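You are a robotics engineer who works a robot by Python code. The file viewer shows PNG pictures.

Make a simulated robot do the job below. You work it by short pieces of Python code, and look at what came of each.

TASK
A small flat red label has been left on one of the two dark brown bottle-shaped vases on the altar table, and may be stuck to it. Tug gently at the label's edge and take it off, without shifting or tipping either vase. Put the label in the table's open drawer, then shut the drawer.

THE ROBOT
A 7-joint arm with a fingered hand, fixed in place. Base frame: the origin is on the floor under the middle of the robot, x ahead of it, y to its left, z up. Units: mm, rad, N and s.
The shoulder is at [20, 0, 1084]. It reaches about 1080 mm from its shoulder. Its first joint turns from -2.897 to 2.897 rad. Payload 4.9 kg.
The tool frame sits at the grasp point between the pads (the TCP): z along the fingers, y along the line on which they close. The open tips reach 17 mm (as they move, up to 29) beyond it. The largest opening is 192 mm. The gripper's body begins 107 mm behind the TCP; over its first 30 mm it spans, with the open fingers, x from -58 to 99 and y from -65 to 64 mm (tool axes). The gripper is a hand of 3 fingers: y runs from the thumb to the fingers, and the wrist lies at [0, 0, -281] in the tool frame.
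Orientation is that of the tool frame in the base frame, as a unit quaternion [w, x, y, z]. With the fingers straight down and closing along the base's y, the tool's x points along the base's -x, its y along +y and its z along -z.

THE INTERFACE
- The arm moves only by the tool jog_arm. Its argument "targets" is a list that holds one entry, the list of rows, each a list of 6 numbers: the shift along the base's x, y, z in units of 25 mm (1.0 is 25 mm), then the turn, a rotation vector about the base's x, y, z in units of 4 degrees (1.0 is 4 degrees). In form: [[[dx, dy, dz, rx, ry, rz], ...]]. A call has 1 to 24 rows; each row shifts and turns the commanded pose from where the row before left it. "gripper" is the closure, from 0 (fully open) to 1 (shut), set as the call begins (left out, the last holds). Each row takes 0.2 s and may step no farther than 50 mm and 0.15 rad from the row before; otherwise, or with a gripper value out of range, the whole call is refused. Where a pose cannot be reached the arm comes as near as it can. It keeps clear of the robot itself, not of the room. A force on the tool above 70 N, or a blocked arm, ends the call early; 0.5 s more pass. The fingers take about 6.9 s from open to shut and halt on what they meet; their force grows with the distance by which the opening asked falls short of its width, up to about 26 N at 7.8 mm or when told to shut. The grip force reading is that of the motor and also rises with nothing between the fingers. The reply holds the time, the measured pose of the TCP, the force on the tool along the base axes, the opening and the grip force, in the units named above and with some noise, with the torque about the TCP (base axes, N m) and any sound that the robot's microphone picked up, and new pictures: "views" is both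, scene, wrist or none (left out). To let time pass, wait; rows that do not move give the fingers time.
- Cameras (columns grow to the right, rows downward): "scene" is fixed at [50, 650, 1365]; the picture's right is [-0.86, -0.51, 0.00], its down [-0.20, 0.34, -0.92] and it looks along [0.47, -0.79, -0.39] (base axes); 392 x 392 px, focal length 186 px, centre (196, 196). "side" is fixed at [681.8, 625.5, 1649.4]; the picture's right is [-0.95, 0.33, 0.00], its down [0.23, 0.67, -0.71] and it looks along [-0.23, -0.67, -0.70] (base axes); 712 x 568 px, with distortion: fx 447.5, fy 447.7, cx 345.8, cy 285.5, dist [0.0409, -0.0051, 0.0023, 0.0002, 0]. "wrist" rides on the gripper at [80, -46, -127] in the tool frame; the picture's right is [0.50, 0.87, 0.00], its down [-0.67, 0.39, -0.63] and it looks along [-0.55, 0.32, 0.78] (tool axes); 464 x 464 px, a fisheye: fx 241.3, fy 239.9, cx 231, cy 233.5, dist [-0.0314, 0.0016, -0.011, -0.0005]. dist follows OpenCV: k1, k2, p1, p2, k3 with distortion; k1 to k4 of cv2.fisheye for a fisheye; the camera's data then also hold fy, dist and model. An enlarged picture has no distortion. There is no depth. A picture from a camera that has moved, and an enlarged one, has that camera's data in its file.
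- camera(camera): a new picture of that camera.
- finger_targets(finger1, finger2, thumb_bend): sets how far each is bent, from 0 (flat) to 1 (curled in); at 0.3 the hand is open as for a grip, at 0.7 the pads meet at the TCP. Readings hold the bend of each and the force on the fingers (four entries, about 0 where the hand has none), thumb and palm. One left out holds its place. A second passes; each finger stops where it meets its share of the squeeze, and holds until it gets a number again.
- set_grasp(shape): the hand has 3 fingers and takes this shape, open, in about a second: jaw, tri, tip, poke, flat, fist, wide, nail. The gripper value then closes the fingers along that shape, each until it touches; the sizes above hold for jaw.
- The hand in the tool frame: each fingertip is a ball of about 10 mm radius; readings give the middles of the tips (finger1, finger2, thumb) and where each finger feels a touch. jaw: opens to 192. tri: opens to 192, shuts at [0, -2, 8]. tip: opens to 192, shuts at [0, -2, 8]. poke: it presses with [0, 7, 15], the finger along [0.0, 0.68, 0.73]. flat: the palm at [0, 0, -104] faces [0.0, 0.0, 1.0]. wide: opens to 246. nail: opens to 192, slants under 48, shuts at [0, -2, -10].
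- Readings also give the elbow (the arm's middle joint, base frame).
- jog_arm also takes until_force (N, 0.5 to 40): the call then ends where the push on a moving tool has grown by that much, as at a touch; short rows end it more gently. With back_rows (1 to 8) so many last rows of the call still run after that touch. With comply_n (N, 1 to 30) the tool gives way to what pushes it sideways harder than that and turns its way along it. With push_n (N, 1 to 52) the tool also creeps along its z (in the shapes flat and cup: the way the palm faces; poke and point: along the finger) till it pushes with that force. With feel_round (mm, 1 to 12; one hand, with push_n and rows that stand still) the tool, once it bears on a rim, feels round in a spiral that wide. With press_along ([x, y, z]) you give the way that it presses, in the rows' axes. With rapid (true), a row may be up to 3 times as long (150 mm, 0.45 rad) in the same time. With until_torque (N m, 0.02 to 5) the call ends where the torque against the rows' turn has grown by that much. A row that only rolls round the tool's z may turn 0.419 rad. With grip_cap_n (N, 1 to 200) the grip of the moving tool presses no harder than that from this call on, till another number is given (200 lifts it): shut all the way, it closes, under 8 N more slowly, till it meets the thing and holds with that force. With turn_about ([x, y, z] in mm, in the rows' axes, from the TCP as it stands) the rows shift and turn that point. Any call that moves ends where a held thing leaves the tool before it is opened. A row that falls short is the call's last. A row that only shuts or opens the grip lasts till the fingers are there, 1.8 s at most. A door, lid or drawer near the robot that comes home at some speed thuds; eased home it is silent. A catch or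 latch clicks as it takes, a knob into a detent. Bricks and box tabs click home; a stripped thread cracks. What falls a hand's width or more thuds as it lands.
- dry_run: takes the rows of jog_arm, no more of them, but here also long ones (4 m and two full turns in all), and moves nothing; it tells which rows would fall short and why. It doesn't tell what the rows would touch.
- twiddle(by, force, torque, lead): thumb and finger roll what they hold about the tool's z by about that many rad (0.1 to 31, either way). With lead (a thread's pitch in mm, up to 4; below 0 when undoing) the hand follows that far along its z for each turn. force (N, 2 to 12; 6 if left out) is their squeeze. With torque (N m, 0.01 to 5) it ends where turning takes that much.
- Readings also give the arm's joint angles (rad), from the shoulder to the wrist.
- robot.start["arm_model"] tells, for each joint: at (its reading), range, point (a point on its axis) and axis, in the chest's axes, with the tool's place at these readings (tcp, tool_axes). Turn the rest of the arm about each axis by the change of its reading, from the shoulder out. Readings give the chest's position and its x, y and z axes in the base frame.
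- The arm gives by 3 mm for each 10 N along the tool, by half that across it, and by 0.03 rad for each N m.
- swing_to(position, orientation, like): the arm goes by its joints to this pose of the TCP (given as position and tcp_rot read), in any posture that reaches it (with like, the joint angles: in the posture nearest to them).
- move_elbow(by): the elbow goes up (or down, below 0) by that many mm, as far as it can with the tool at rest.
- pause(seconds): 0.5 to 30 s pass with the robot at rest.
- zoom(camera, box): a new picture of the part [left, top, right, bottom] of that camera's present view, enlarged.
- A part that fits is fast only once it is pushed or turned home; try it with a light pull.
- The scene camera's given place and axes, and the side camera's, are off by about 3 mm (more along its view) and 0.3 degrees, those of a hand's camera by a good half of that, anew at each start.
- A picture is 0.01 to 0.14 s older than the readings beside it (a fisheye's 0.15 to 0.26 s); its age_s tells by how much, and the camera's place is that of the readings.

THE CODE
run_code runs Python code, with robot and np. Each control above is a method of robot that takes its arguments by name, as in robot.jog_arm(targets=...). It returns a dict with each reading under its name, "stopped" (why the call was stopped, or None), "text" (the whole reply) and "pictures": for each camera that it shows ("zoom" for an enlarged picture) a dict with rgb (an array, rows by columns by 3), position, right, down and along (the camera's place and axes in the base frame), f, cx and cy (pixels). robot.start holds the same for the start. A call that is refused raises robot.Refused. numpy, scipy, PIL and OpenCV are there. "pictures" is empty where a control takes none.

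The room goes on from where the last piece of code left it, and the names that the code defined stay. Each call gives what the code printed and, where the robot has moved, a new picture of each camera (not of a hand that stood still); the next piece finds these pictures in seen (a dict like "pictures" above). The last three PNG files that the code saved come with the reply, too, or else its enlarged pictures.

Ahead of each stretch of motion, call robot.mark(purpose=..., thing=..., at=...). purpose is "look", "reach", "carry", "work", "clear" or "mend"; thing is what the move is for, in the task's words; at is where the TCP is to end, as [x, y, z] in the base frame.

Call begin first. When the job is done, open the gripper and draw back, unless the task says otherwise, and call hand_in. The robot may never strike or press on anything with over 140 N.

Request:
begin()

```text
The code runs in /workdir/runs/start0.
time: 0.0
position: [381.6, 269.3, 1295.9]
tcp_rot: [0.0, 0.0, 1.0, 0.0]
ft_force: [-0.3, -0.8, 0.3]
wrist_torque: [0.0, -0.04, 0.0]
gripper_width: 191.8
gripper_force: 0.0
shape: jaw
bend: [0.3, 0.3, 0.3]
finger forces: [0.0, 0.1, 0.0, 0.1, 0.1, 0.0]
fingertips: [[90.6, 52.7, 7.7], [-90.9, 52.5, 8.2], [-0.6, -106.1, 8.2]]
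joint angles: [-0.794, 0.031, -0.045, 1.361, 0.0, 1.794, -0.777]
elbow: [50.4, 32.3, 1446.8]
chest position: [1.2, 0.2, 1084.4]
chest axes: [[1.0, 0.0002, 0.0], [-0.0002, 1.0, -0.0001], [0.0, 0.0001, 1.0]]
at 0 s; pictures: scene, wrist, side
```

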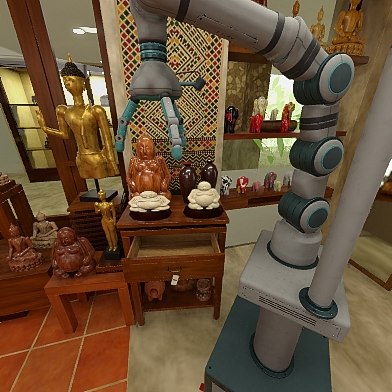

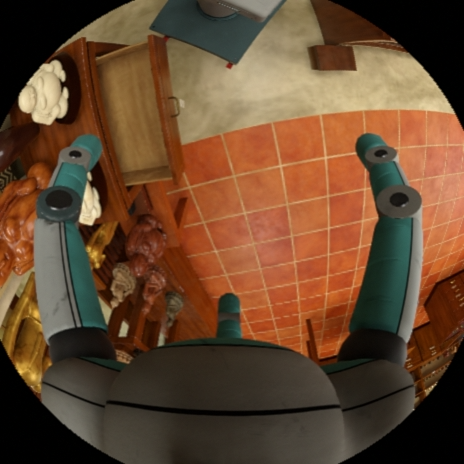

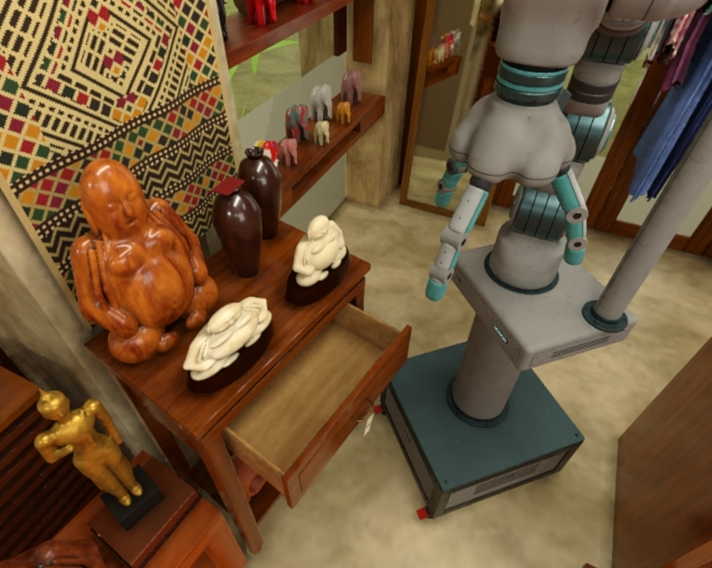

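```python
from PIL import Image
import cv2
print(robot.start.keys())
print(robot.start['arm_model'])
for k,p in robot.start['pictures'].items():
    print(k,{a:b for a,b in p.items() if a!='rgb'})
z1=robot.zoom(camera='side',box=[190,130,300,240])['pictures']['zoom']
z2=robot.zoom(camera='scene',box=[165,145,230,210])['pictures']['zoom']
z3=robot.zoom(camera='scene',box=[105,120,245,330])['pictures']['zoom']
for z in (z1,z2,z3): print(z['rgb'].shape,{a:b for a,b in z.items() if a!='rgb'})
```

```text
dict_keys(['stopped', 'text', 'time', 'position', 'tcp_rot', 'ft_force', 'wrist_torque', 'gripper_width', 'gripper_force', 'shape', 'bend', 'finger forces', 'fingertips', 'joint angles', 'elbow', 'chest position', 'chest axes', 'pictures', 'arm_model'])
{'at': [-0.7936, 0.03176, -0.04503, 1.36083, -0.00017, 1.79385, -0.77737], 'range': [[-2.86234, 2.86234], [-1.46608, 2.05949], [-0.45379, 1.65806], [0.03491, 2.56563], [-2.86234, 2.86234], [-2.00713, 2.00713], [-3.00197, 3.00197]], 'point': [[20.0, -0.1, -173.2], [20.0, -0.1, 0.2], [24.0, 4.0, 181.0], [50.1, 30.5, 362.4], [136.1, 118.0, 430.9], [380.6, 269.3, 494.3], [380.6, 269.3, 424.3]], 'axis': [[0.0, 0.0001, -1.0], [-0.7129, 0.7013, 0.0], [-0.7129, 0.7013, 0.0], [-0.7129, 0.7013, 0.0], [0.6839, 0.6952, 0.2214], [-0.7129, 0.7013, -0.0001], [0.0002, 0.0001, -1.0]], 'slides': [False, False, False, False, False, False, False], 'tcp': [380.7, 269.3, 213.1], 'tool_axes': [[-1.0, -0.0001, -0.0002], [-0.0001, 1.0, 0.0001], [0.0002, 0.0001, -1.0]]}
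scene {'position': array([  50.,  650., 1365.]), 'right': array([-0.8582, -0.5133,  0.    ]), 'down': array([-0.2018,  0.3375, -0.9195]), 'along': array([ 0.472 , -0.7891, -0.3932]), 'f': 186.2, 'cx': 196.0, 'cy': 196.0, 'age_s': 0.048}
wrist {'position': array([ 300.7,  223.5, 1424.9]), 'right': array([-5.000e-01,  8.661e-01, -6.000e-04]), 'down': array([0.6716, 0.3881, 0.6311]), 'along': array([ 0.5468,  0.3151, -0.7757]), 'f': 241.3, 'cx': 231.0, 'cy': 233.5, 'fy': 239.9, 'dist': array([-0.0314,  0.0016, -0.011 , -0.0005]), 'model': 'fisheye', 'age_s': 0.185}
side {'position': array([ 681.8,  625.5, 1649.4]), 'right': array([-0.9454,  0.326 ,  0.    ]), 'down': array([ 0.2297,  0.6659, -0.7098]), 'along': array([-0.2314, -0.671 , -0.7044]), 'f': 447.5, 'cx': 345.8, 'cy': 285.5, 'fy': 447.7, 'dist': array([ 0.0409, -0.0051,  0.0023,  0.0002,  0.    ]), 'model': 'radial', 'age_s': 0.043}
(571, 712, 3) {'position': array([ 681.8,  625.5, 1649.4]), 'right': array([-0.9454,  0.326 ,  0.    ]), 'down': array([ 0.2297,  0.6659, -0.7098]), 'along': array([-0.2314, -0.671 , -0.7044]), 'f': 2331.5, 'cx': 878.8, 'cy': 807.4, 'age_s': 0.043}
(392, 392, 3) {'position': array([  50.,  650., 1365.]), 'right': array([-0.8582, -0.5133,  0.    ]), 'down': array([-0.2018,  0.3375, -0.9195]), 'along': array([ 0.472 , -0.7891, -0.3932]), 'f': 1122.7, 'cx': 187.0, 'cy': 307.6, 'age_s': 0.048}
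(392, 392, 3) {'position': array([  50.,  650., 1365.]), 'right': array([-0.8582, -0.5133,  0.    ]), 'down': array([-0.2018,  0.3375, -0.9195]), 'along': array([ 0.472 , -0.7891, -0.3932]), 'f': 347.5, 'cx': 235.2, 'cy': 141.9, 'age_s': 0.048}
at 0 s; pictures: 002_zoom.png, 003_zoom.png, 004_zoom.png
```

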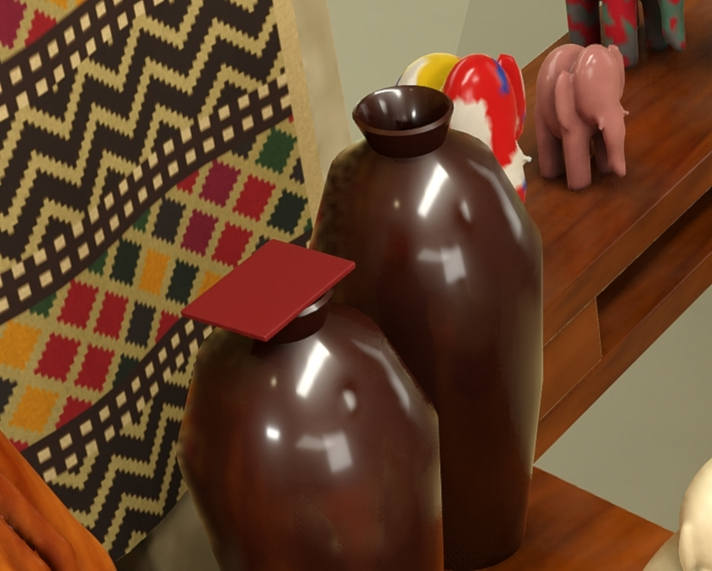

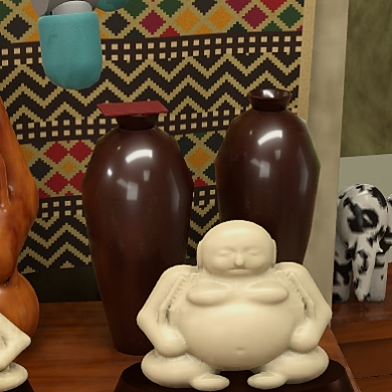

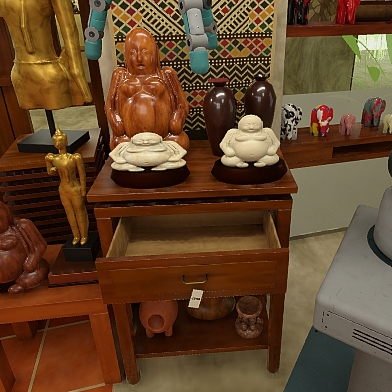

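```python
def Z(cam,box): return robot.zoom(camera=cam,box=box)['pictures']['zoom']
def ray(p,u,v):
    if 'dist' in p:
        K=np.array([[p['f'],0,p['cx']],[0,p.get('fy',p['f']),p['cy']],[0,0,1.]])
        pt=np.array([[[u,v]]],float)
        if p['model']=='fisheye': x,y=cv2.fisheye.undistortPoints(pt,K,np.array(p['dist']))[0,0]
        else: x,y=cv2.undistortPoints(pt,K,np.array(p['dist']))[0,0]
    else:
        x=(u-p['cx'])/p['f']; y=(v-p['cy'])/p['f']
    d=np.array(p['along'])+x*np.array(p['right'])+y*np.array(p['down'])
    return np.array(p['position'],float),d/np.linalg.norm(d)
def tri(*rs):
    A=np.zeros((3,3));b=np.zeros(3)
    for o,d in rs:
        M=np.eye(3)-np.outer(d,d);A+=M;b+=M@o
    x=np.linalg.solve(A,b)
    return x.round(1),[round(float(np.linalg.norm(np.cross(x-o,d))),1) for o,d in rs]
def atz(p,u,v,z):
    o,d=ray(p,u,v); return (o+d*(z-o[2])/d[2]).round(1)
def proj(p,X):
    X=np.atleast_2d(np.array(X,float))-p['position']
    c=np.stack([X@p['right'],X@p['down'],X@p['along']],1)
    if 'dist' in p:
        K=np.array([[p['f'],0,p['cx']],[0,p.get('fy',p['f']),p['cy']],[0,0,1.]])
        if p['model']=='fisheye': return cv2.fisheye.projectPoints(c[None],np.zeros(3),np.zeros(3),K,np.array(p['dist']))[0][0]
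        return cv2.projectPoints(c,np.zeros(3),np.zeros(3),K,np.array(p['dist']))[0][:,0]
    return np.stack([p['cx']+p['f']*c[:,0]/c[:,2],p['cy']+p['f']*c[:,1]/c[:,2]],1)
def save(p,name,s=1,crop=None):
    im=Image.fromarray(p['rgb'])
    if crop: im=im.crop(crop)
    im.resize((int(im.width*s),int(im.height*s)),Image.BICUBIC).save(name)
za=Z('side',[208,168,252,203]); zb=Z('scene',[177,155,197,175])
save(za,'a.png'); save(zb,'b.png',2)
for z in (za,zb): print(z['rgb'].shape,{a:b for a,b in z.items() if a!='rgb'})
```

```text
(571, 712, 3) {'position': array([ 681.8,  625.5, 1649.4]), 'right': array([-0.9454,  0.326 ,  0.    ]), 'down': array([ 0.2297,  0.6659, -0.7098]), 'along': array([-0.2314, -0.671 , -0.7044]), 'f': 7078.1, 'cx': 2180.8, 'cy': 1862.6, 'age_s': 0.043}
(392, 392, 3) {'position': array([  50.,  650., 1365.]), 'right': array([-0.8582, -0.5133,  0.    ]), 'down': array([-0.2018,  0.3375, -0.9195]), 'along': array([ 0.472 , -0.7891, -0.3932]), 'f': 2978.5, 'cx': 340.0, 'cy': 692.0, 'age_s': 0.048}
at 0 s; pictures: a.png, b.png
```

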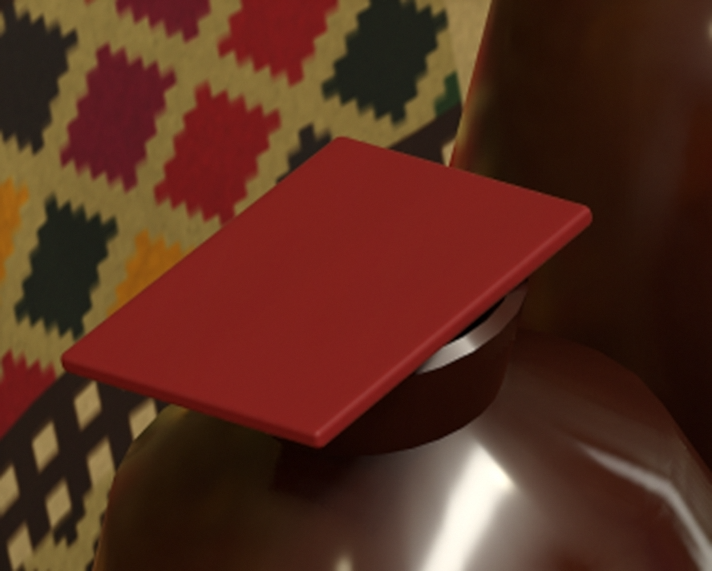

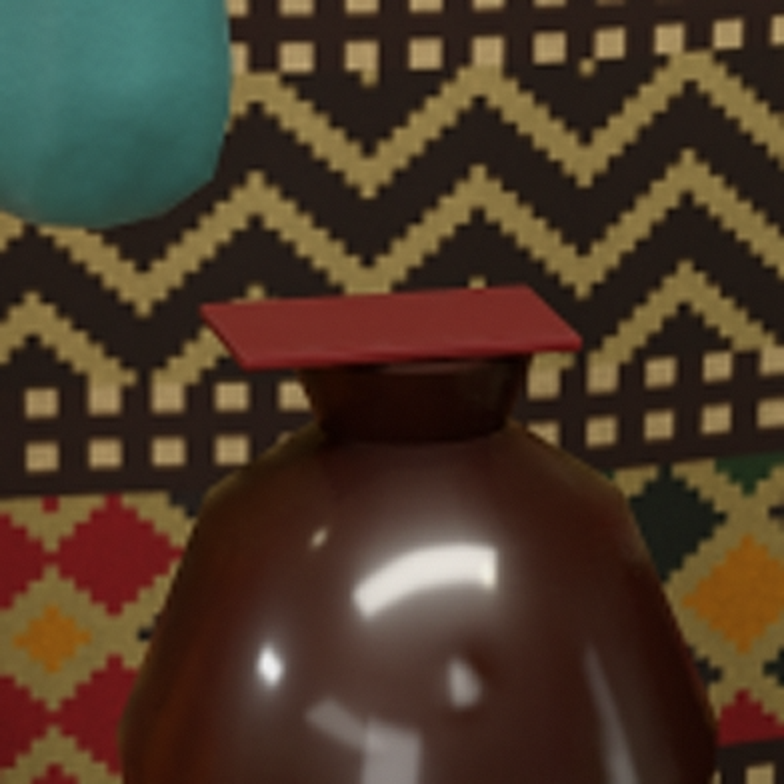

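```python
A=[(60,356),(339,134),(594,208),(319,437)]
B=[(200,306),(529,286),(582,341),(246,360)]
C=[]
for a,b in zip(A,B):
    x,e=tri(ray(za,*a),ray(zb,b[0]/2,b[1]/2));C.append(x);print(x,e)
C=np.array(C)
for i in range(4): print(C[(i+1)%4]-C[i],np.linalg.norm(C[(i+1)%4]-C[i]))
zc=Z('side',[60,130,420,418]); zd=Z('side',[190,290,440,520]); ze=Z('scene',[115,125,235,245]); zf=Z('scene',[115,205,235,325])
save(zc,'a.png',1.5); save(ze,'b.png',2.5)
```

```text
[ 685.9 -243.6 1117.5] [3.3, 3.3]
[ 641.7 -287.7 1117.8] [3.3, 3.3]
[ 611.2 -257.3 1117.3] [3.4, 3.4]
[ 655.5 -214.4 1116.8] [3.0, 3.0]
[-44.2 -44.1   0.3] 62.43828953454758
[-30.5  30.4  -0.5] 43.06576366442373
[44.3 42.9 -0.5] 61.669684610836114
[ 30.4 -29.2   0.7] 42.15791740586812
at 0 s; pictures: a.png, b.png
```

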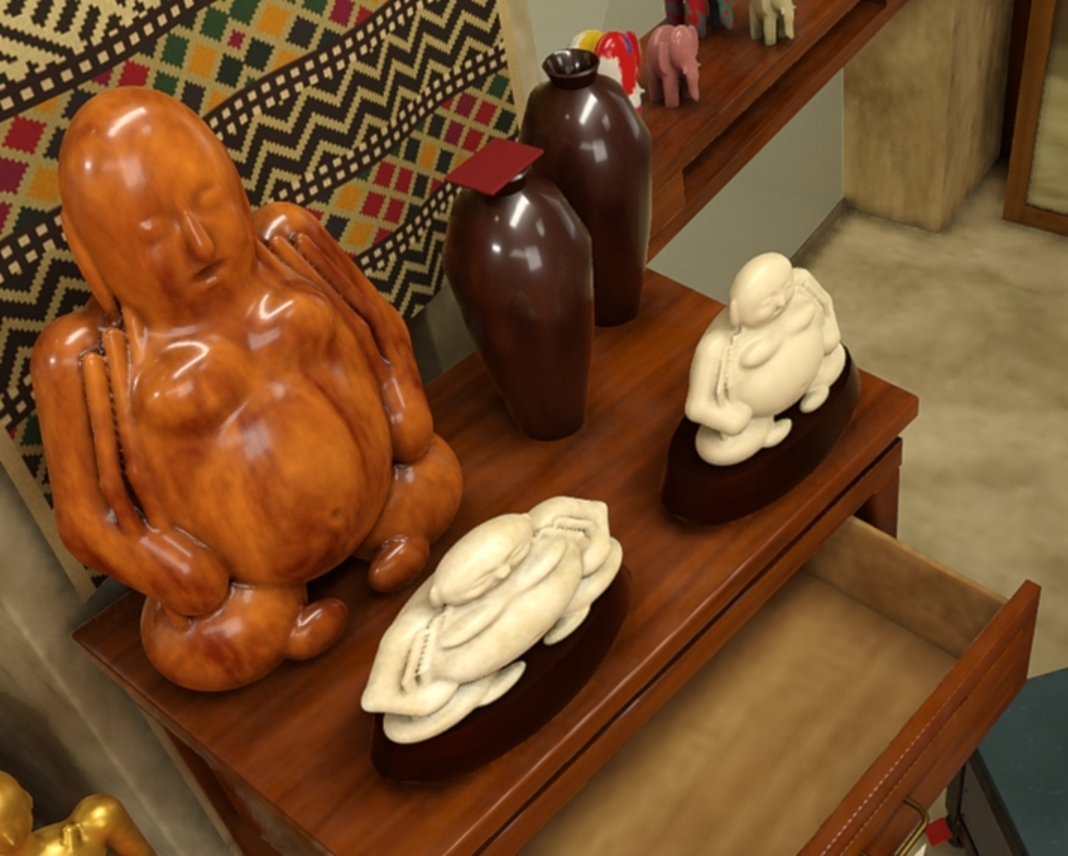

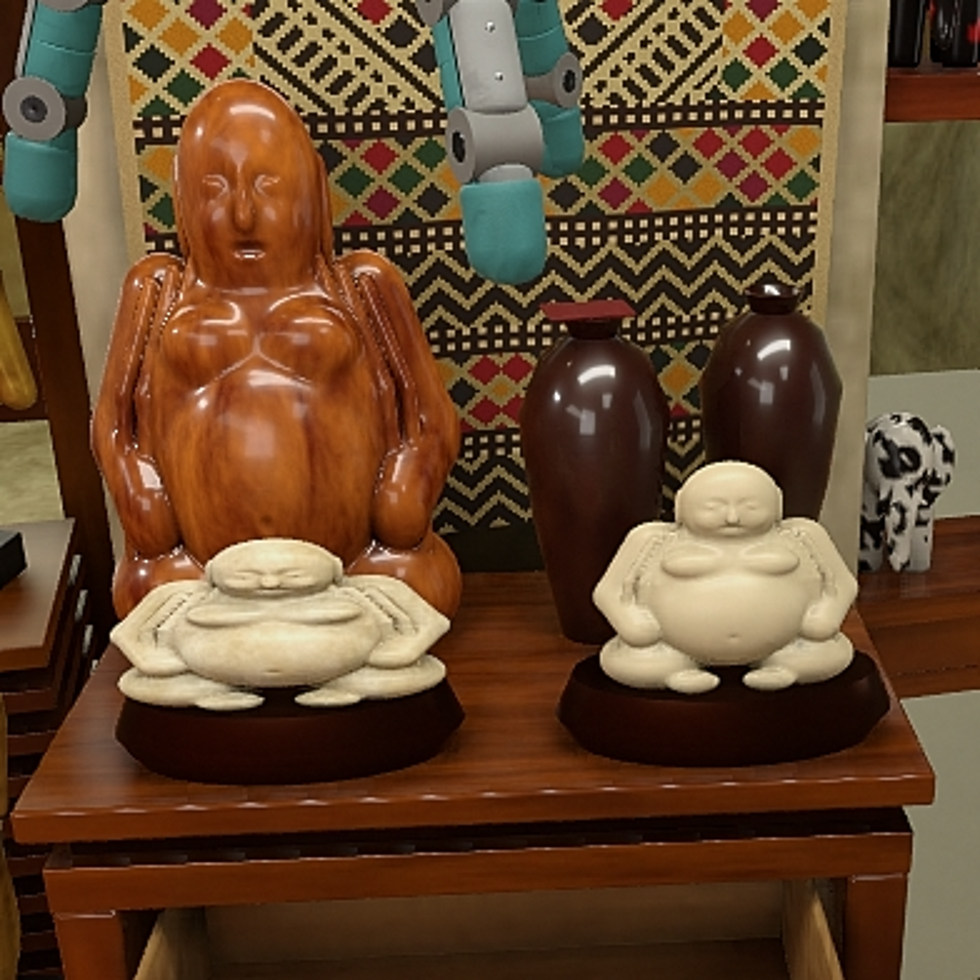

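```python
save(zd,'a.png',1.5); save(zf,'b.png',2.5)
```

```text
at 0 s; pictures: a.png, b.png
```

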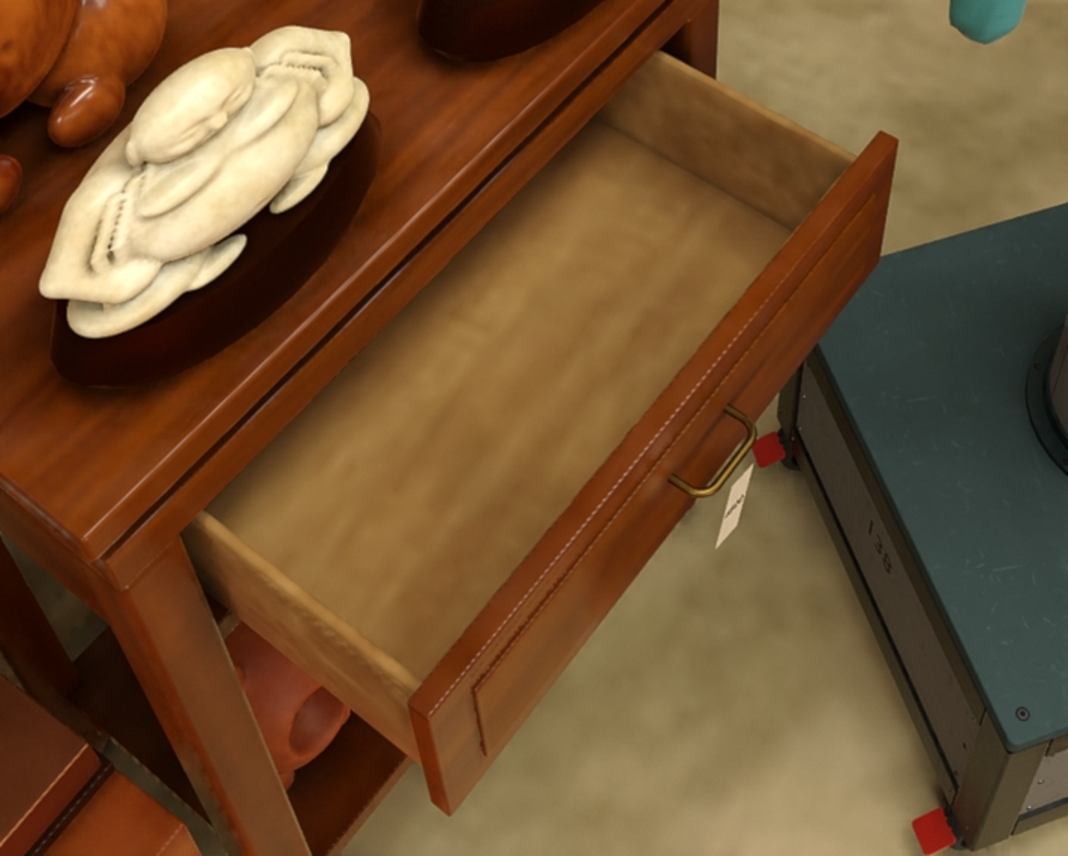

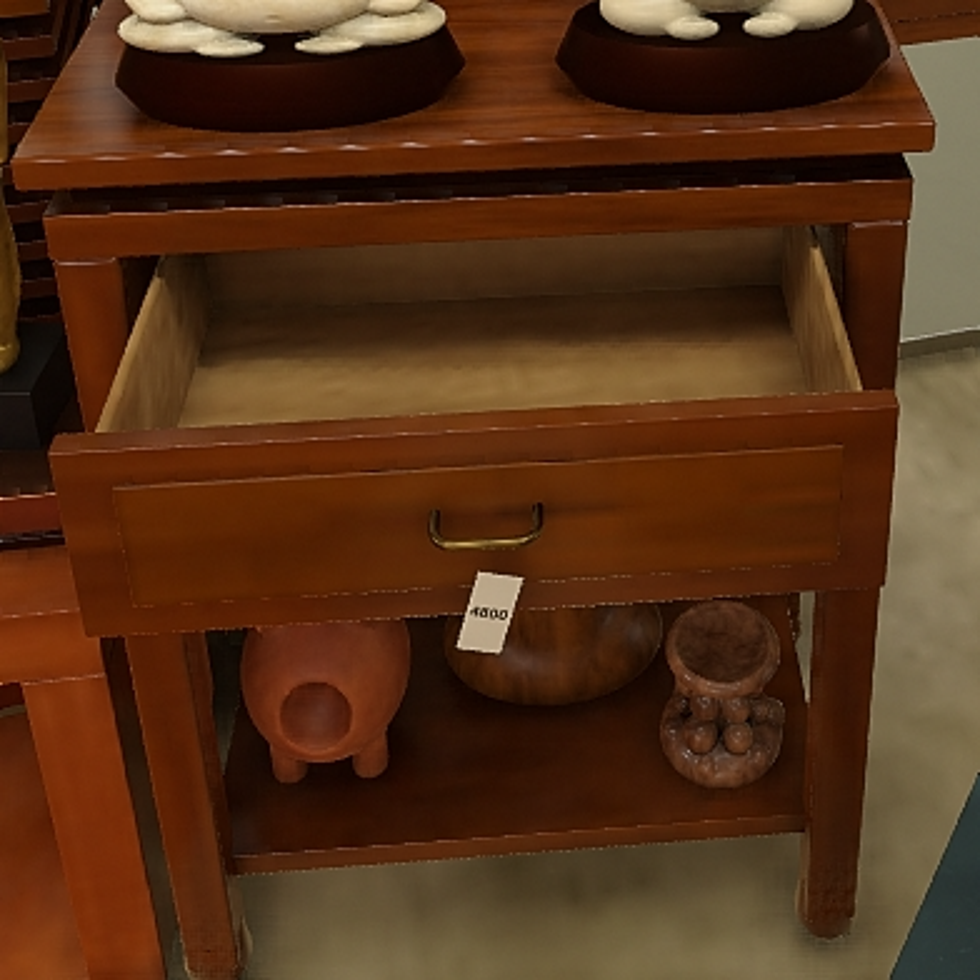

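```python
def T(n,p,a,s,q,b,t):
    x,e=tri(ray(p,a[0]/s,a[1]/s),ray(q,b[0]/t,b[1]/t)); print(n,x,e); return x
dfl=T('drawer front top left outer',zd,(428,716),1.5,zf,(49,453),2.5)
dfr=T('drawer front top right outer',zd,(898,141),1.5,zf,(899,405),2.5)
T('drawer front top left inner',zd,(409,702),1.5,zf,(54,435),2.5)
T('drawer front top right inner',zd,(881,130),1.5,zf,(893,390),2.5)
T('drawer front bottom left',zd,(449,815),1.5,zf,(87,636),2.5)
T('handle L',zd,(671,478),1.5,zf,(436,512),2.5)
T('handle R',zd,(727,408),1.5,zf,(538,506),2.5)
T('handle mid',zd,(733,463),1.5,zf,(486,545),2.5)
tl=T('table top FL',zd,(88,545),1.5,zf,(11,163),2.5)
tr=T('table top FR',zc,(918,398),1.5,ze,(934,771),2.5)
T('apron bottom L',zd,(122,590),1.5,zf,(50,261),2.5)
T('vase2 mouth',zc,(570,62),1.5,ze,(773,290),2.5)
T('white R head top',zc,(768,256),1.5,ze,(730,462),2.5)
T('white L head top',zc,(478,545),1.5,ze,(272,540),2.5)
T('big head centre',zc,(148,185),1.5,ze,(248,160),2.5)
T('big shoulder',zc,(285,222),1.5,ze,(365,270),2.5)
T('big elbow',zc,(395,335),1.5,ze,(445,420),2.5)
T('vase1 neck',z1,(286,305),1,z2,(137,118),1)
u=(dfl-dfr);u[2]=0;u/=np.linalg.norm(u);print(u,np.degrees(np.arctan2(u[1],u[0])))
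u2=(tl-tr);print(np.degrees(np.arctan2(u2[1],u2[0])),np.linalg.norm(u2))
```

```text
drawer front top left outer [675.2 258.7 770.5] [2.1, 2.1]
drawer front top right outer [286.7  -9.2 776.2] [0.7, 0.7]
drawer front top left inner [682.7 249.1 772.2] [2.0, 2.0]
drawer front top right inner [294.3 -20.  776.8] [1.7, 1.7]
drawer front bottom left [675.9 258.3 632.1] [1.5, 1.5]
handle L [501.9 144.2 717.6] [0.7, 0.7]
handle R [453.4 111.9 719.6] [0.9, 0.9]
handle mid [463.1 147.7 717. ] [1.5, 1.5]
table top FL [815.9 157.8 857.2] [2.1, 2.1]
table top FR [ 337.4 -174.9  865.6] [1.0, 1.0]
apron bottom L [815.1 143.4 776.3] [3.2, 3.2]
vase2 mouth [ 568.  -385.6 1115.1] [3.7, 3.7]
white R head top [ 474.6 -148.5 1063.1] [4.8, 4.8]
white L head top [ 717.    12.4 1011.8] [0.0, 0.0]
big head centre [ 845.9 -127.4 1220. ] [1.0, 1.0]
big shoulder [ 789.8 -178.1 1144.4] [4.8, 4.8]
big elbow [ 743.8 -196.5 1030.3] [0.7, 0.7]
vase1 neck [ 643.3 -250.6 1107.6] [3.1, 3.1]
[0.82324352 0.56768839 0.        ] 34.58918686781543
34.810804446241804 582.8568434873181
at 0 s; pictures: none, as the robot has not moved
```

```python
zg=Z('side',[410,150,610,310]); zh=Z('scene',[105,75,195,165]); zi=Z('wrist',[340,115,440,215])
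save(zg,'a.png',1.5); save(zh,'b.png',2.5); save(zi,'c.png',2)
```

```text
at 0 s; pictures: a.png, b.png, c.png
```

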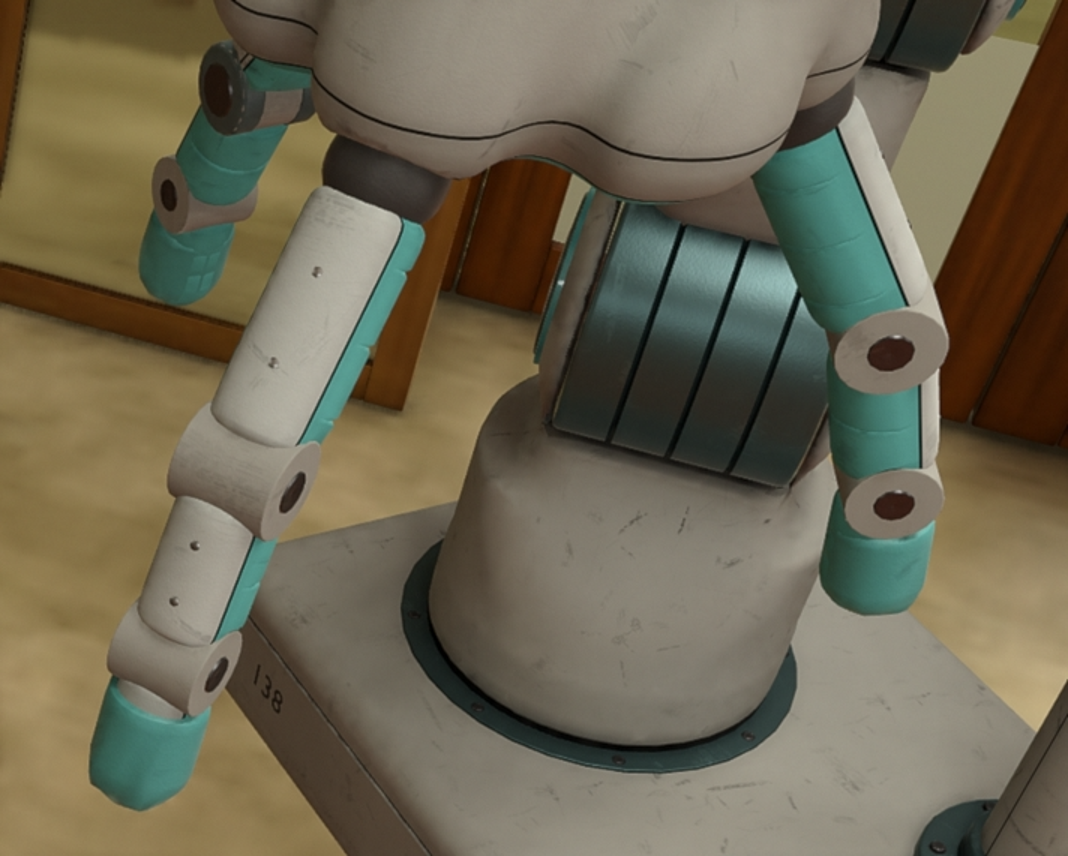

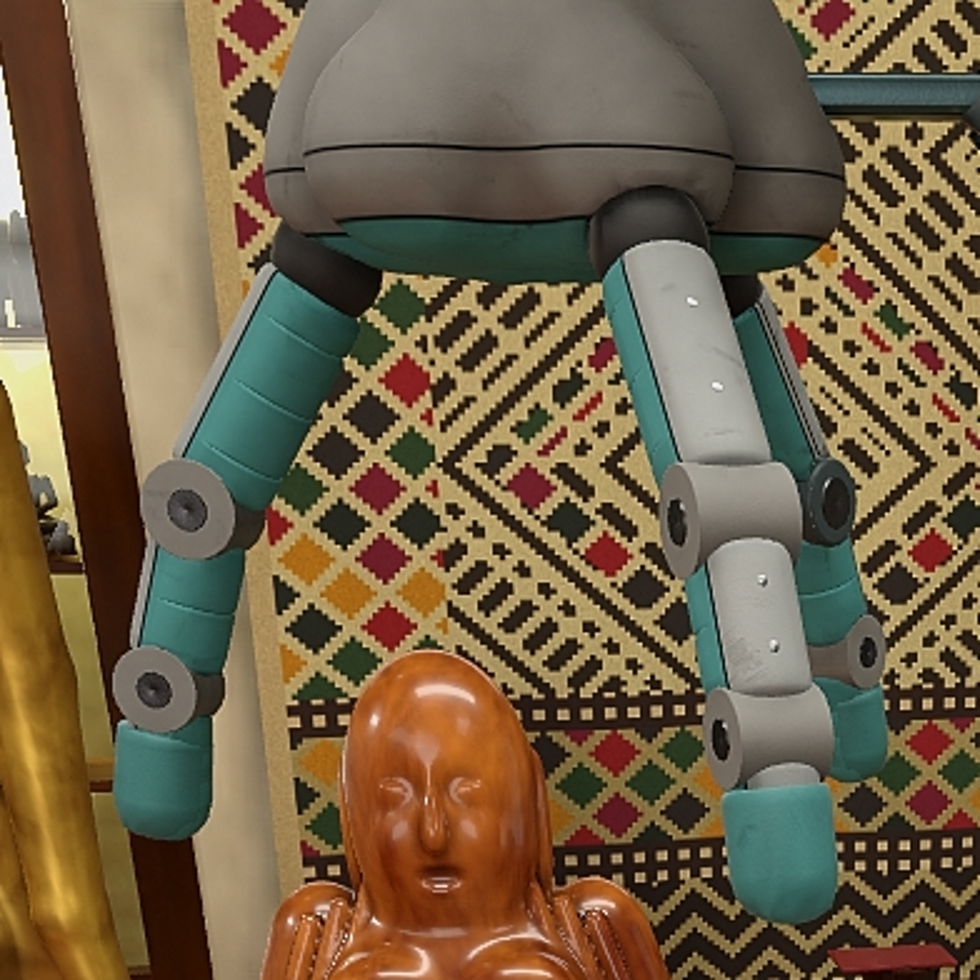

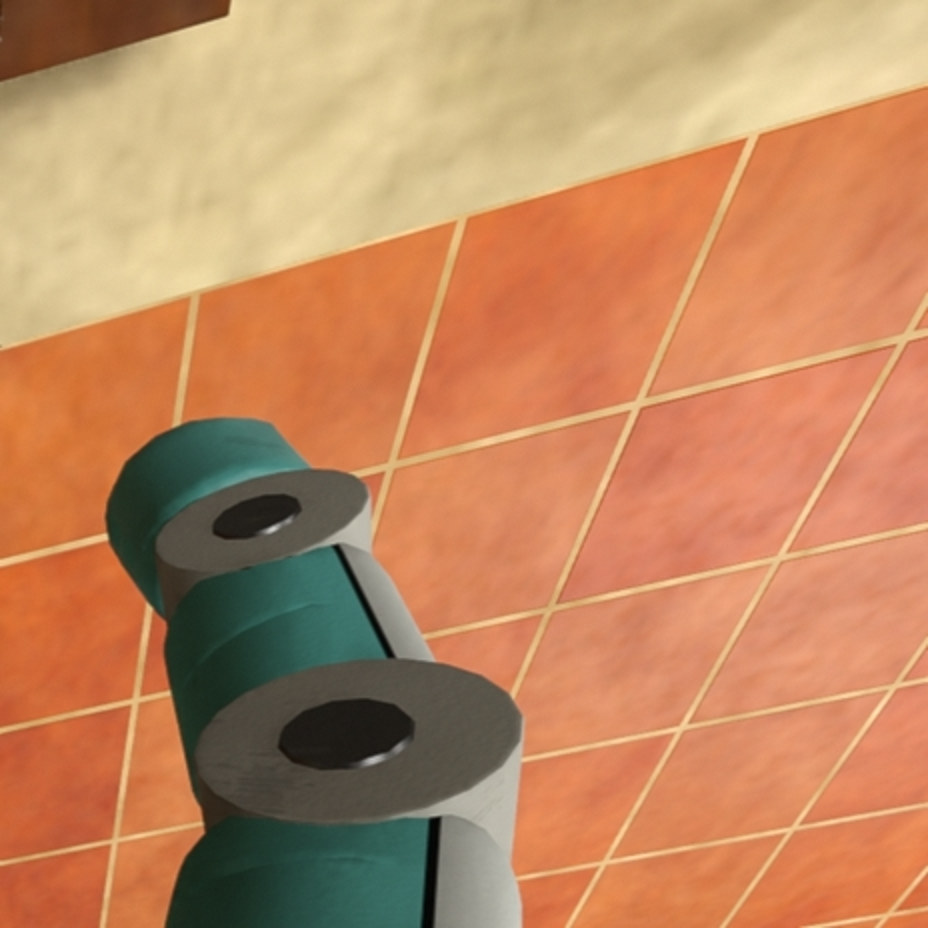

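```python
from scipy.optimize import least_squares
from scipy.spatial.transform import Rotation as Rot
zL=1117.3
CA=np.array([atz(za,*a,zL) for a in A]); print(CA)
for i in range(4): d=CA[(i+1)%4]-CA[i]; print(np.linalg.norm(d),np.degrees(np.arctan2(d[1],d[0])))
cen=C.mean(0); el=(C[0]-C[1]+C[3]-C[2]); el[2]=0; el/=np.linalg.norm(el); es=np.array([-el[1],el[0],0]); ez=np.array([0,0,1.])
offA=np.array(A)-proj(za,C); offB=np.array(B)/2-proj(zb,C); print(offA,offB)
oA=offA.mean(0); oB=offB.mean(0)
def circ(c,r,n=180):
    t=np.linspace(0,2*np.pi,n); return np.array(c)+r*np.stack([np.cos(t),np.sin(t),0*t],1)
def vase(p):
    c=cen+p[0]*el+p[1]*es
    return [circ(c-ez*p[2],p[3]),circ(c-ez*p[4],p[5]),circ(c-ez*p[6],p[7]),circ(c-ez*p[8],p[9])]
def dmin(P,q): return np.min(np.linalg.norm(P-np.array(q),axis=1))
def res(p):
    c=cen+p[0]*el+p[1]*es
    V=[circ(c-ez*p[2+2*i],p[3+2*i],2000) for i in range(4)]
    a=[proj(za,v)+oA for v in V]; b=[(proj(zb,v)+oB)*2 for v in V]
    r=[]
    for q in [(420,374),(462,359),(497,334),(521,306),(526,288)]: r.append(dmin(a[0],q))
    for q in [(340,452),(380,453),(430,443),(475,420),(503,385)]: r.append(dmin(a[1],q))
    for i,(l,rr) in enumerate([(299,533),(322,515),(208,620),(122,718)]):
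        r+= [b[i][:,0].min()-l,b[i][:,0].max()-rr]
    r+=[(b[1][:,1].max()-443),(b[2][:,1].mean()-490),(b[3][:,1].mean()-725),(p[2]-3)*3]
    return r
s=least_squares(res,[-6,3,3,21,15,17,28,37,70,55]); print(s.x.round(1),np.round(s.fun,1)); vp=s.x
ia=za['rgb'].copy(); ib=cv2.resize(zb['rgb'],None,fx=2,fy=2)
for v in vase(vp):
    cv2.polylines(ia,[(proj(za,v)+oA).astype(np.int32)],False,(0,255,0),1)
    cv2.polylines(ib,[((proj(zb,v)+oB)*2).astype(np.int32)],False,(0,255,0),1)
Image.fromarray(ia).save('a.png');Image.fromarray(ib).save('b.png')
print(cen,el,es)
print(proj(robot.start['pictures']['wrist'],cen))
```

```text
[[ 684.7 -250.  1117.3]
 [ 640.2 -294.8 1117.3]
 [ 609.5 -263.6 1117.3]
 [ 654.3 -218.8 1117.3]]
63.14499188375908 -134.807517702235
43.7713376537661 134.5372008607333
63.35676759431463 45.000000000000036
43.5614508481984 -45.744059202888614
[[  3.63912855 -25.35560663]
 [  3.50552138 -24.0153592 ]
 [  4.03455973 -25.32590468]
 [  3.15005365 -22.5161538 ]] [[-4.86334443  7.5844208 ]
 [-4.86589269  7.46666164]
 [-5.06485689  8.06079978]
 [-4.70449017  7.12666815]]
[-4.2  1.8  4.5 21.7 17.9 17.5 30.9 38.1 75.8 55.9] [ 0.2  1.3  0.4  1.1  1.1  0.5  1.5  1.3  0.6  3.8 -3.4  0.2 -1.4 -4.3
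  2.6  2.7  0.4  0.4  0.6 -0.1 -0.   4.4]
[ 648.575 -250.75  1117.35 ] [0.71312438 0.70103753 0.        ] [-0.70103753  0.71312438  0.        ]
[[-18.43631667 172.18446598]]
at 0 s; pictures: a.png, b.png
```

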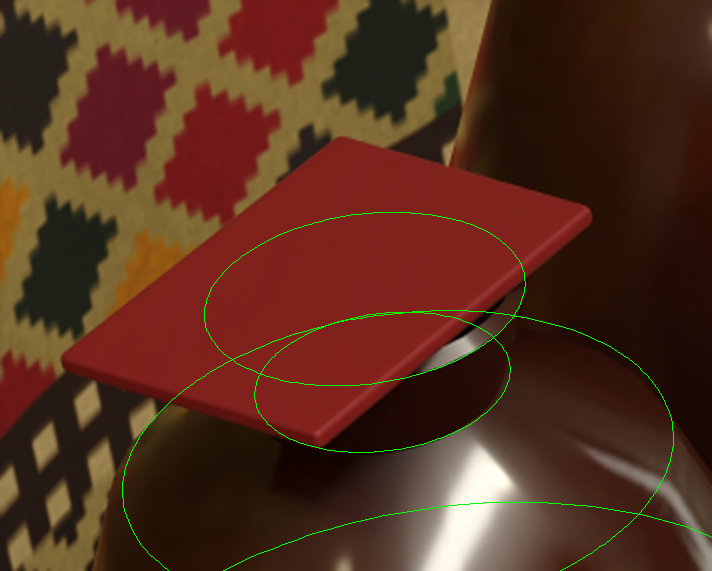

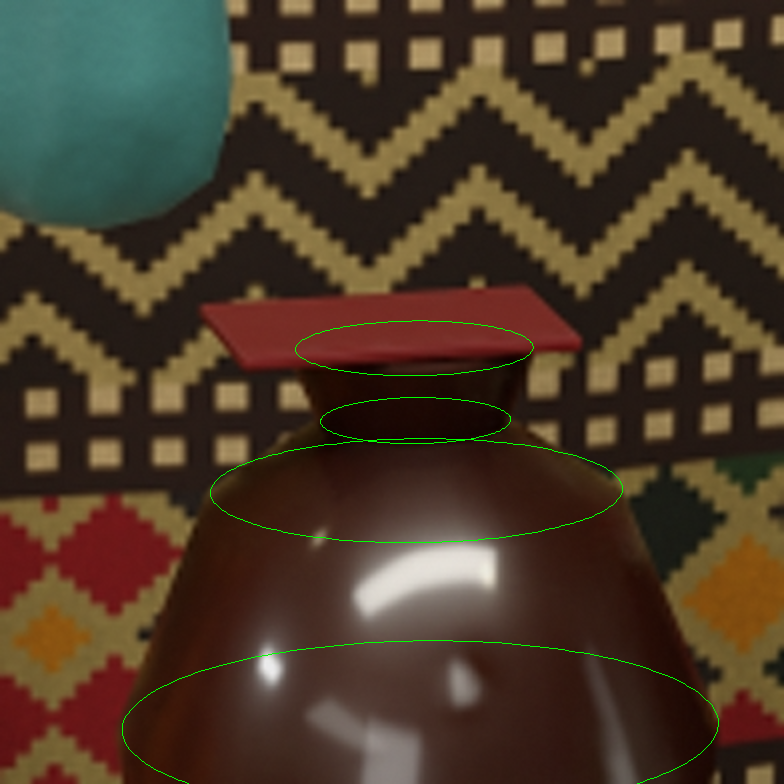

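```python
vax=cen+vp[0]*el+vp[1]*es
U=np.array([np.cos(np.radians(34.7)),np.sin(np.radians(34.7)),0]); N=np.array([-U[1],U[0],0])
def un(x): d=np.array(x)-vax; return np.array([d@U,d@N,x[2]]).round(0)
print('table back L',un(atz(zc,72/1.5,636/1.5,858)),'back R',un(atz(zc,625/1.5,262/1.5,864)),'front',un(tl),un(tr))
# statue's outline on the vase side, seen from the front, cut at several depths
for q in [(370,252),(398,270),(412,300),(460,420),(322,170),(330,230),(250,82)]:
    o,d=ray(ze,q[0]/2.5,q[1]/2.5)
    print(q,[un(o+d*((n-(o-vax)@N)/(d@N))) for n in (-40,20)])
R0=Rot.from_quat([0,1,0,0])
yaw=np.degrees(np.arctan2(el[1],el[0]))-30; print(yaw)
Rg=Rot.from_euler('z',yaw,degrees=True)*R0
cmd={'p':np.array([381.0,269.3,1297.0]),'R':R0}
def rows_to(p,R,n,via=None,p0=None,Ra=None):
    p0=cmd['p'] if p0 is None else p0; Ra=cmd['R'] if Ra is None else Ra
    t=np.linspace(0,1,n+1); s=0.5-0.5*np.cos(np.pi*t)
    pts=[np.array(p0,float)]+[np.array(v,float) for v in (via or [])]+[np.array(p,float)]
    from math import comb
    k=len(pts)-1
    P=sum(comb(k,i)*((1-s)**(k-i)*s**i)[:,None]*pts[i] for i in range(k+1))
    rv=np.degrees((R*Ra.inv()).as_rotvec())
    return np.hstack([np.diff(P,axis=0)/25,np.diff(s)[:,None]*rv/4]).tolist(),P
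hover=cen+el*(31-9+18); hover[2]=1117+20+40
rows,P=rows_to(hover,Rg,24,via=[[hover[0]-25,hover[1]+10,1290]])
print(hover,np.abs(np.array(rows)).max(0)); print([un(p).tolist() for p in P[::2]])
print(robot.dry_run(targets=[rows])['text'])
```

```text
table back L [ 374. -126.  858.] back R [-206. -107.  864.] front [375. 240. 857.] [-208.  238.  866.]
(370, 252) [array([ 162.,  -40., 1150.]), array([ 155.,   20., 1161.])]
(398, 270) [array([ 143.,  -40., 1136.]), array([ 137.,   20., 1149.])]
(412, 300) [array([ 135.,  -40., 1114.]), array([ 129.,   20., 1128.])]
(460, 420) [array([ 104.,  -40., 1022.]), array([ 100.,   20., 1040.])]
(322, 170) [array([ 192.,  -40., 1208.]), array([ 183.,   20., 1217.])]
(330, 230) [array([ 190.,  -40., 1166.]), array([ 181.,   20., 1177.])]
(250, 82) [array([ 236.,  -40., 1268.]), array([ 225.,   20., 1273.])]
14.510304406870816
[ 677.09997528 -222.70849888 1177.        ] [0.94959352 1.64319577 0.39132636 0.         0.         0.23674685]
[[80.0, 579.0, 1297.0], [79.0, 560.0, 1297.0], [74.0, 507.0, 1296.0], [67.0, 429.0, 1293.0], [59.0, 336.0, 1287.0], [51.0, 243.0, 1277.0], [46.0, 160.0, 1263.0], [42.0, 95.0, 1246.0], [41.0, 50.0, 1227.0], [41.0, 24.0, 1208.0], [42.0, 11.0, 1192.0], [43.0, 7.0, 1181.0], [44.0, 6.0, 1177.0]]
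every row is in reach
fingertips at the last pose, as now bent (base frame): [[575.0, -194.0, 1169.0], [751.0, -148.0, 1169.0], [703.0, -325.0, 1169.0]]
at 0 s; pictures: scene, wrist, side
```

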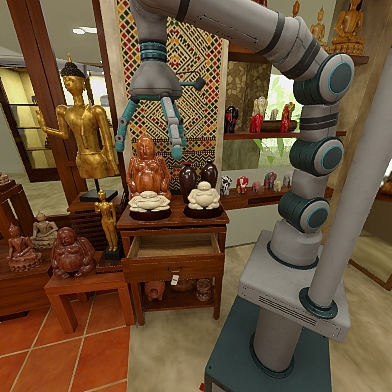

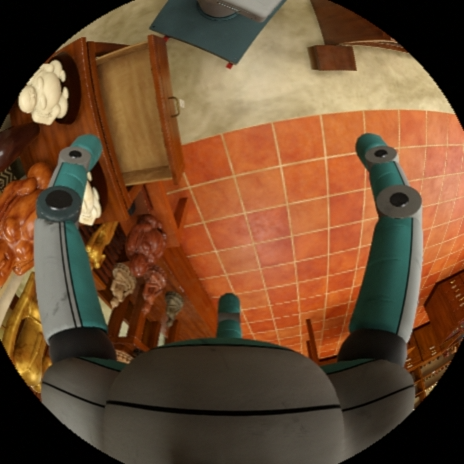

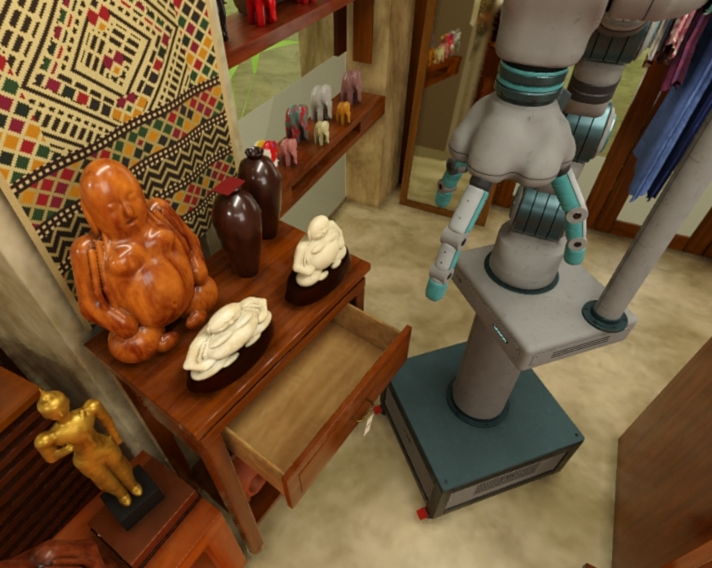

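```python
def go(p,R=None,n=12,via=None,**kw):
    R=cmd['R'] if R is None else R
    rows,P=rows_to(p,R,n,via)
    r=robot.jog_arm(targets=[rows],**kw)
    cmd['p']=np.array(p,float); cmd['R']=R
    print(r['text']); return r
robot.mark(purpose='reach',thing='red label',at=[float(hover[0]),float(hover[1]),1134.0])
r=go(hover,Rg,24,via=[[hover[0]-25,hover[1]+10,1290]],gripper=0.645)
```

```text
time: 5.3
position: [677.7, -222.8, 1176.5]
tcp_rot: [0.0, -0.129, 0.992, 0.0]
ft_force: [-0.3, 0.3, -0.1]
wrist_torque: [0.01, -0.01, 0.0]
gripper_width: 67.5
gripper_force: 0.1
shape: jaw
bend: [0.56, 0.56, 0.56]
finger forces: [0.1, 0.0, 0.0, 0.0, 0.0, 0.0]
fingertips: [[38.4, 21.4, 7.7], [-37.9, 22.1, 8.1], [-0.2, -43.5, 8.1]]
joint angles: [0.229, 0.923, -0.127, 0.463, 0.0, 1.883, -2.056]
elbow: [311.2, -68.4, 1291.0]
joints allow a turn about the tool's z of: [5.061, -0.873]
chest position: [1.3, 0.1, 1084.4]
chest axes: [[1.0, 0.0002, -0.0001], [-0.0002, 1.0, 0.0], [0.0001, 0.0, 1.0]]
at 5 s; pictures: scene, wrist, side
```

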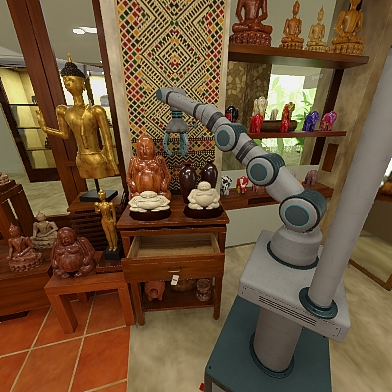

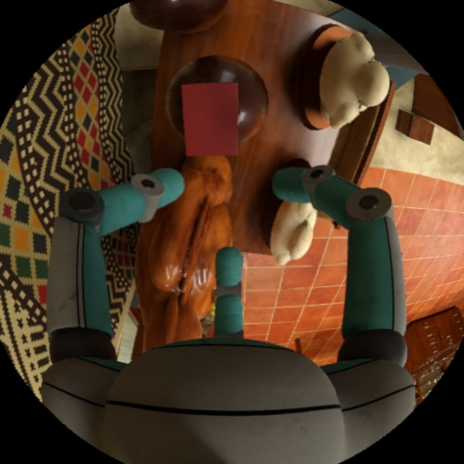

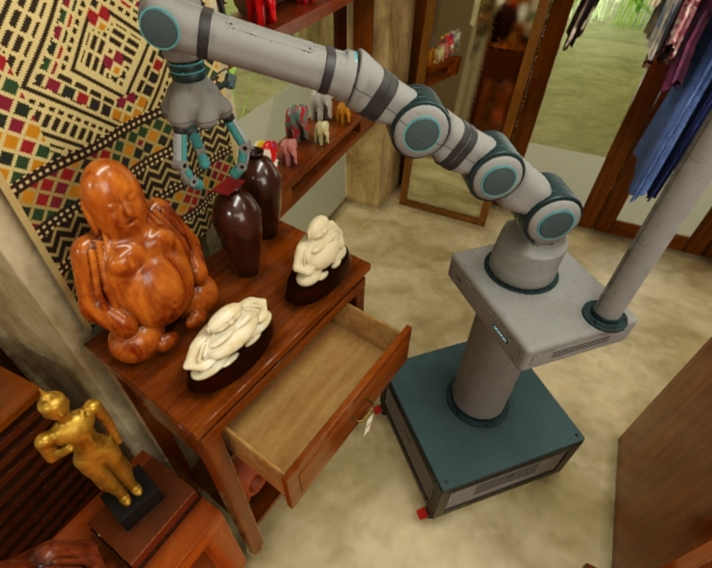

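```python
rh=r
w1=Z('wrist',[130,60,340,270]); s1=Z('side',[160,120,270,208]); c1=Z('scene',[158,125,208,175])
save(w1,'a.png',2); save(s1,'b.png',1.5); save(c1,'c.png',2.5)
print({a:b for a,b in w1.items() if a!='rgb'})
```

```text
{'position': array([ 610.8, -287.8, 1302.5]), 'right': array([-0.7049,  0.7093,  0.0008]), 'down': array([0.5497, 0.5456, 0.6326]), 'along': array([ 0.4483,  0.4463, -0.7746]), 'f': 381.0, 'cx': 220.8, 'cy': 394.6, 'age_s': 0.165}
at 5 s; pictures: a.png, b.png, c.png
```

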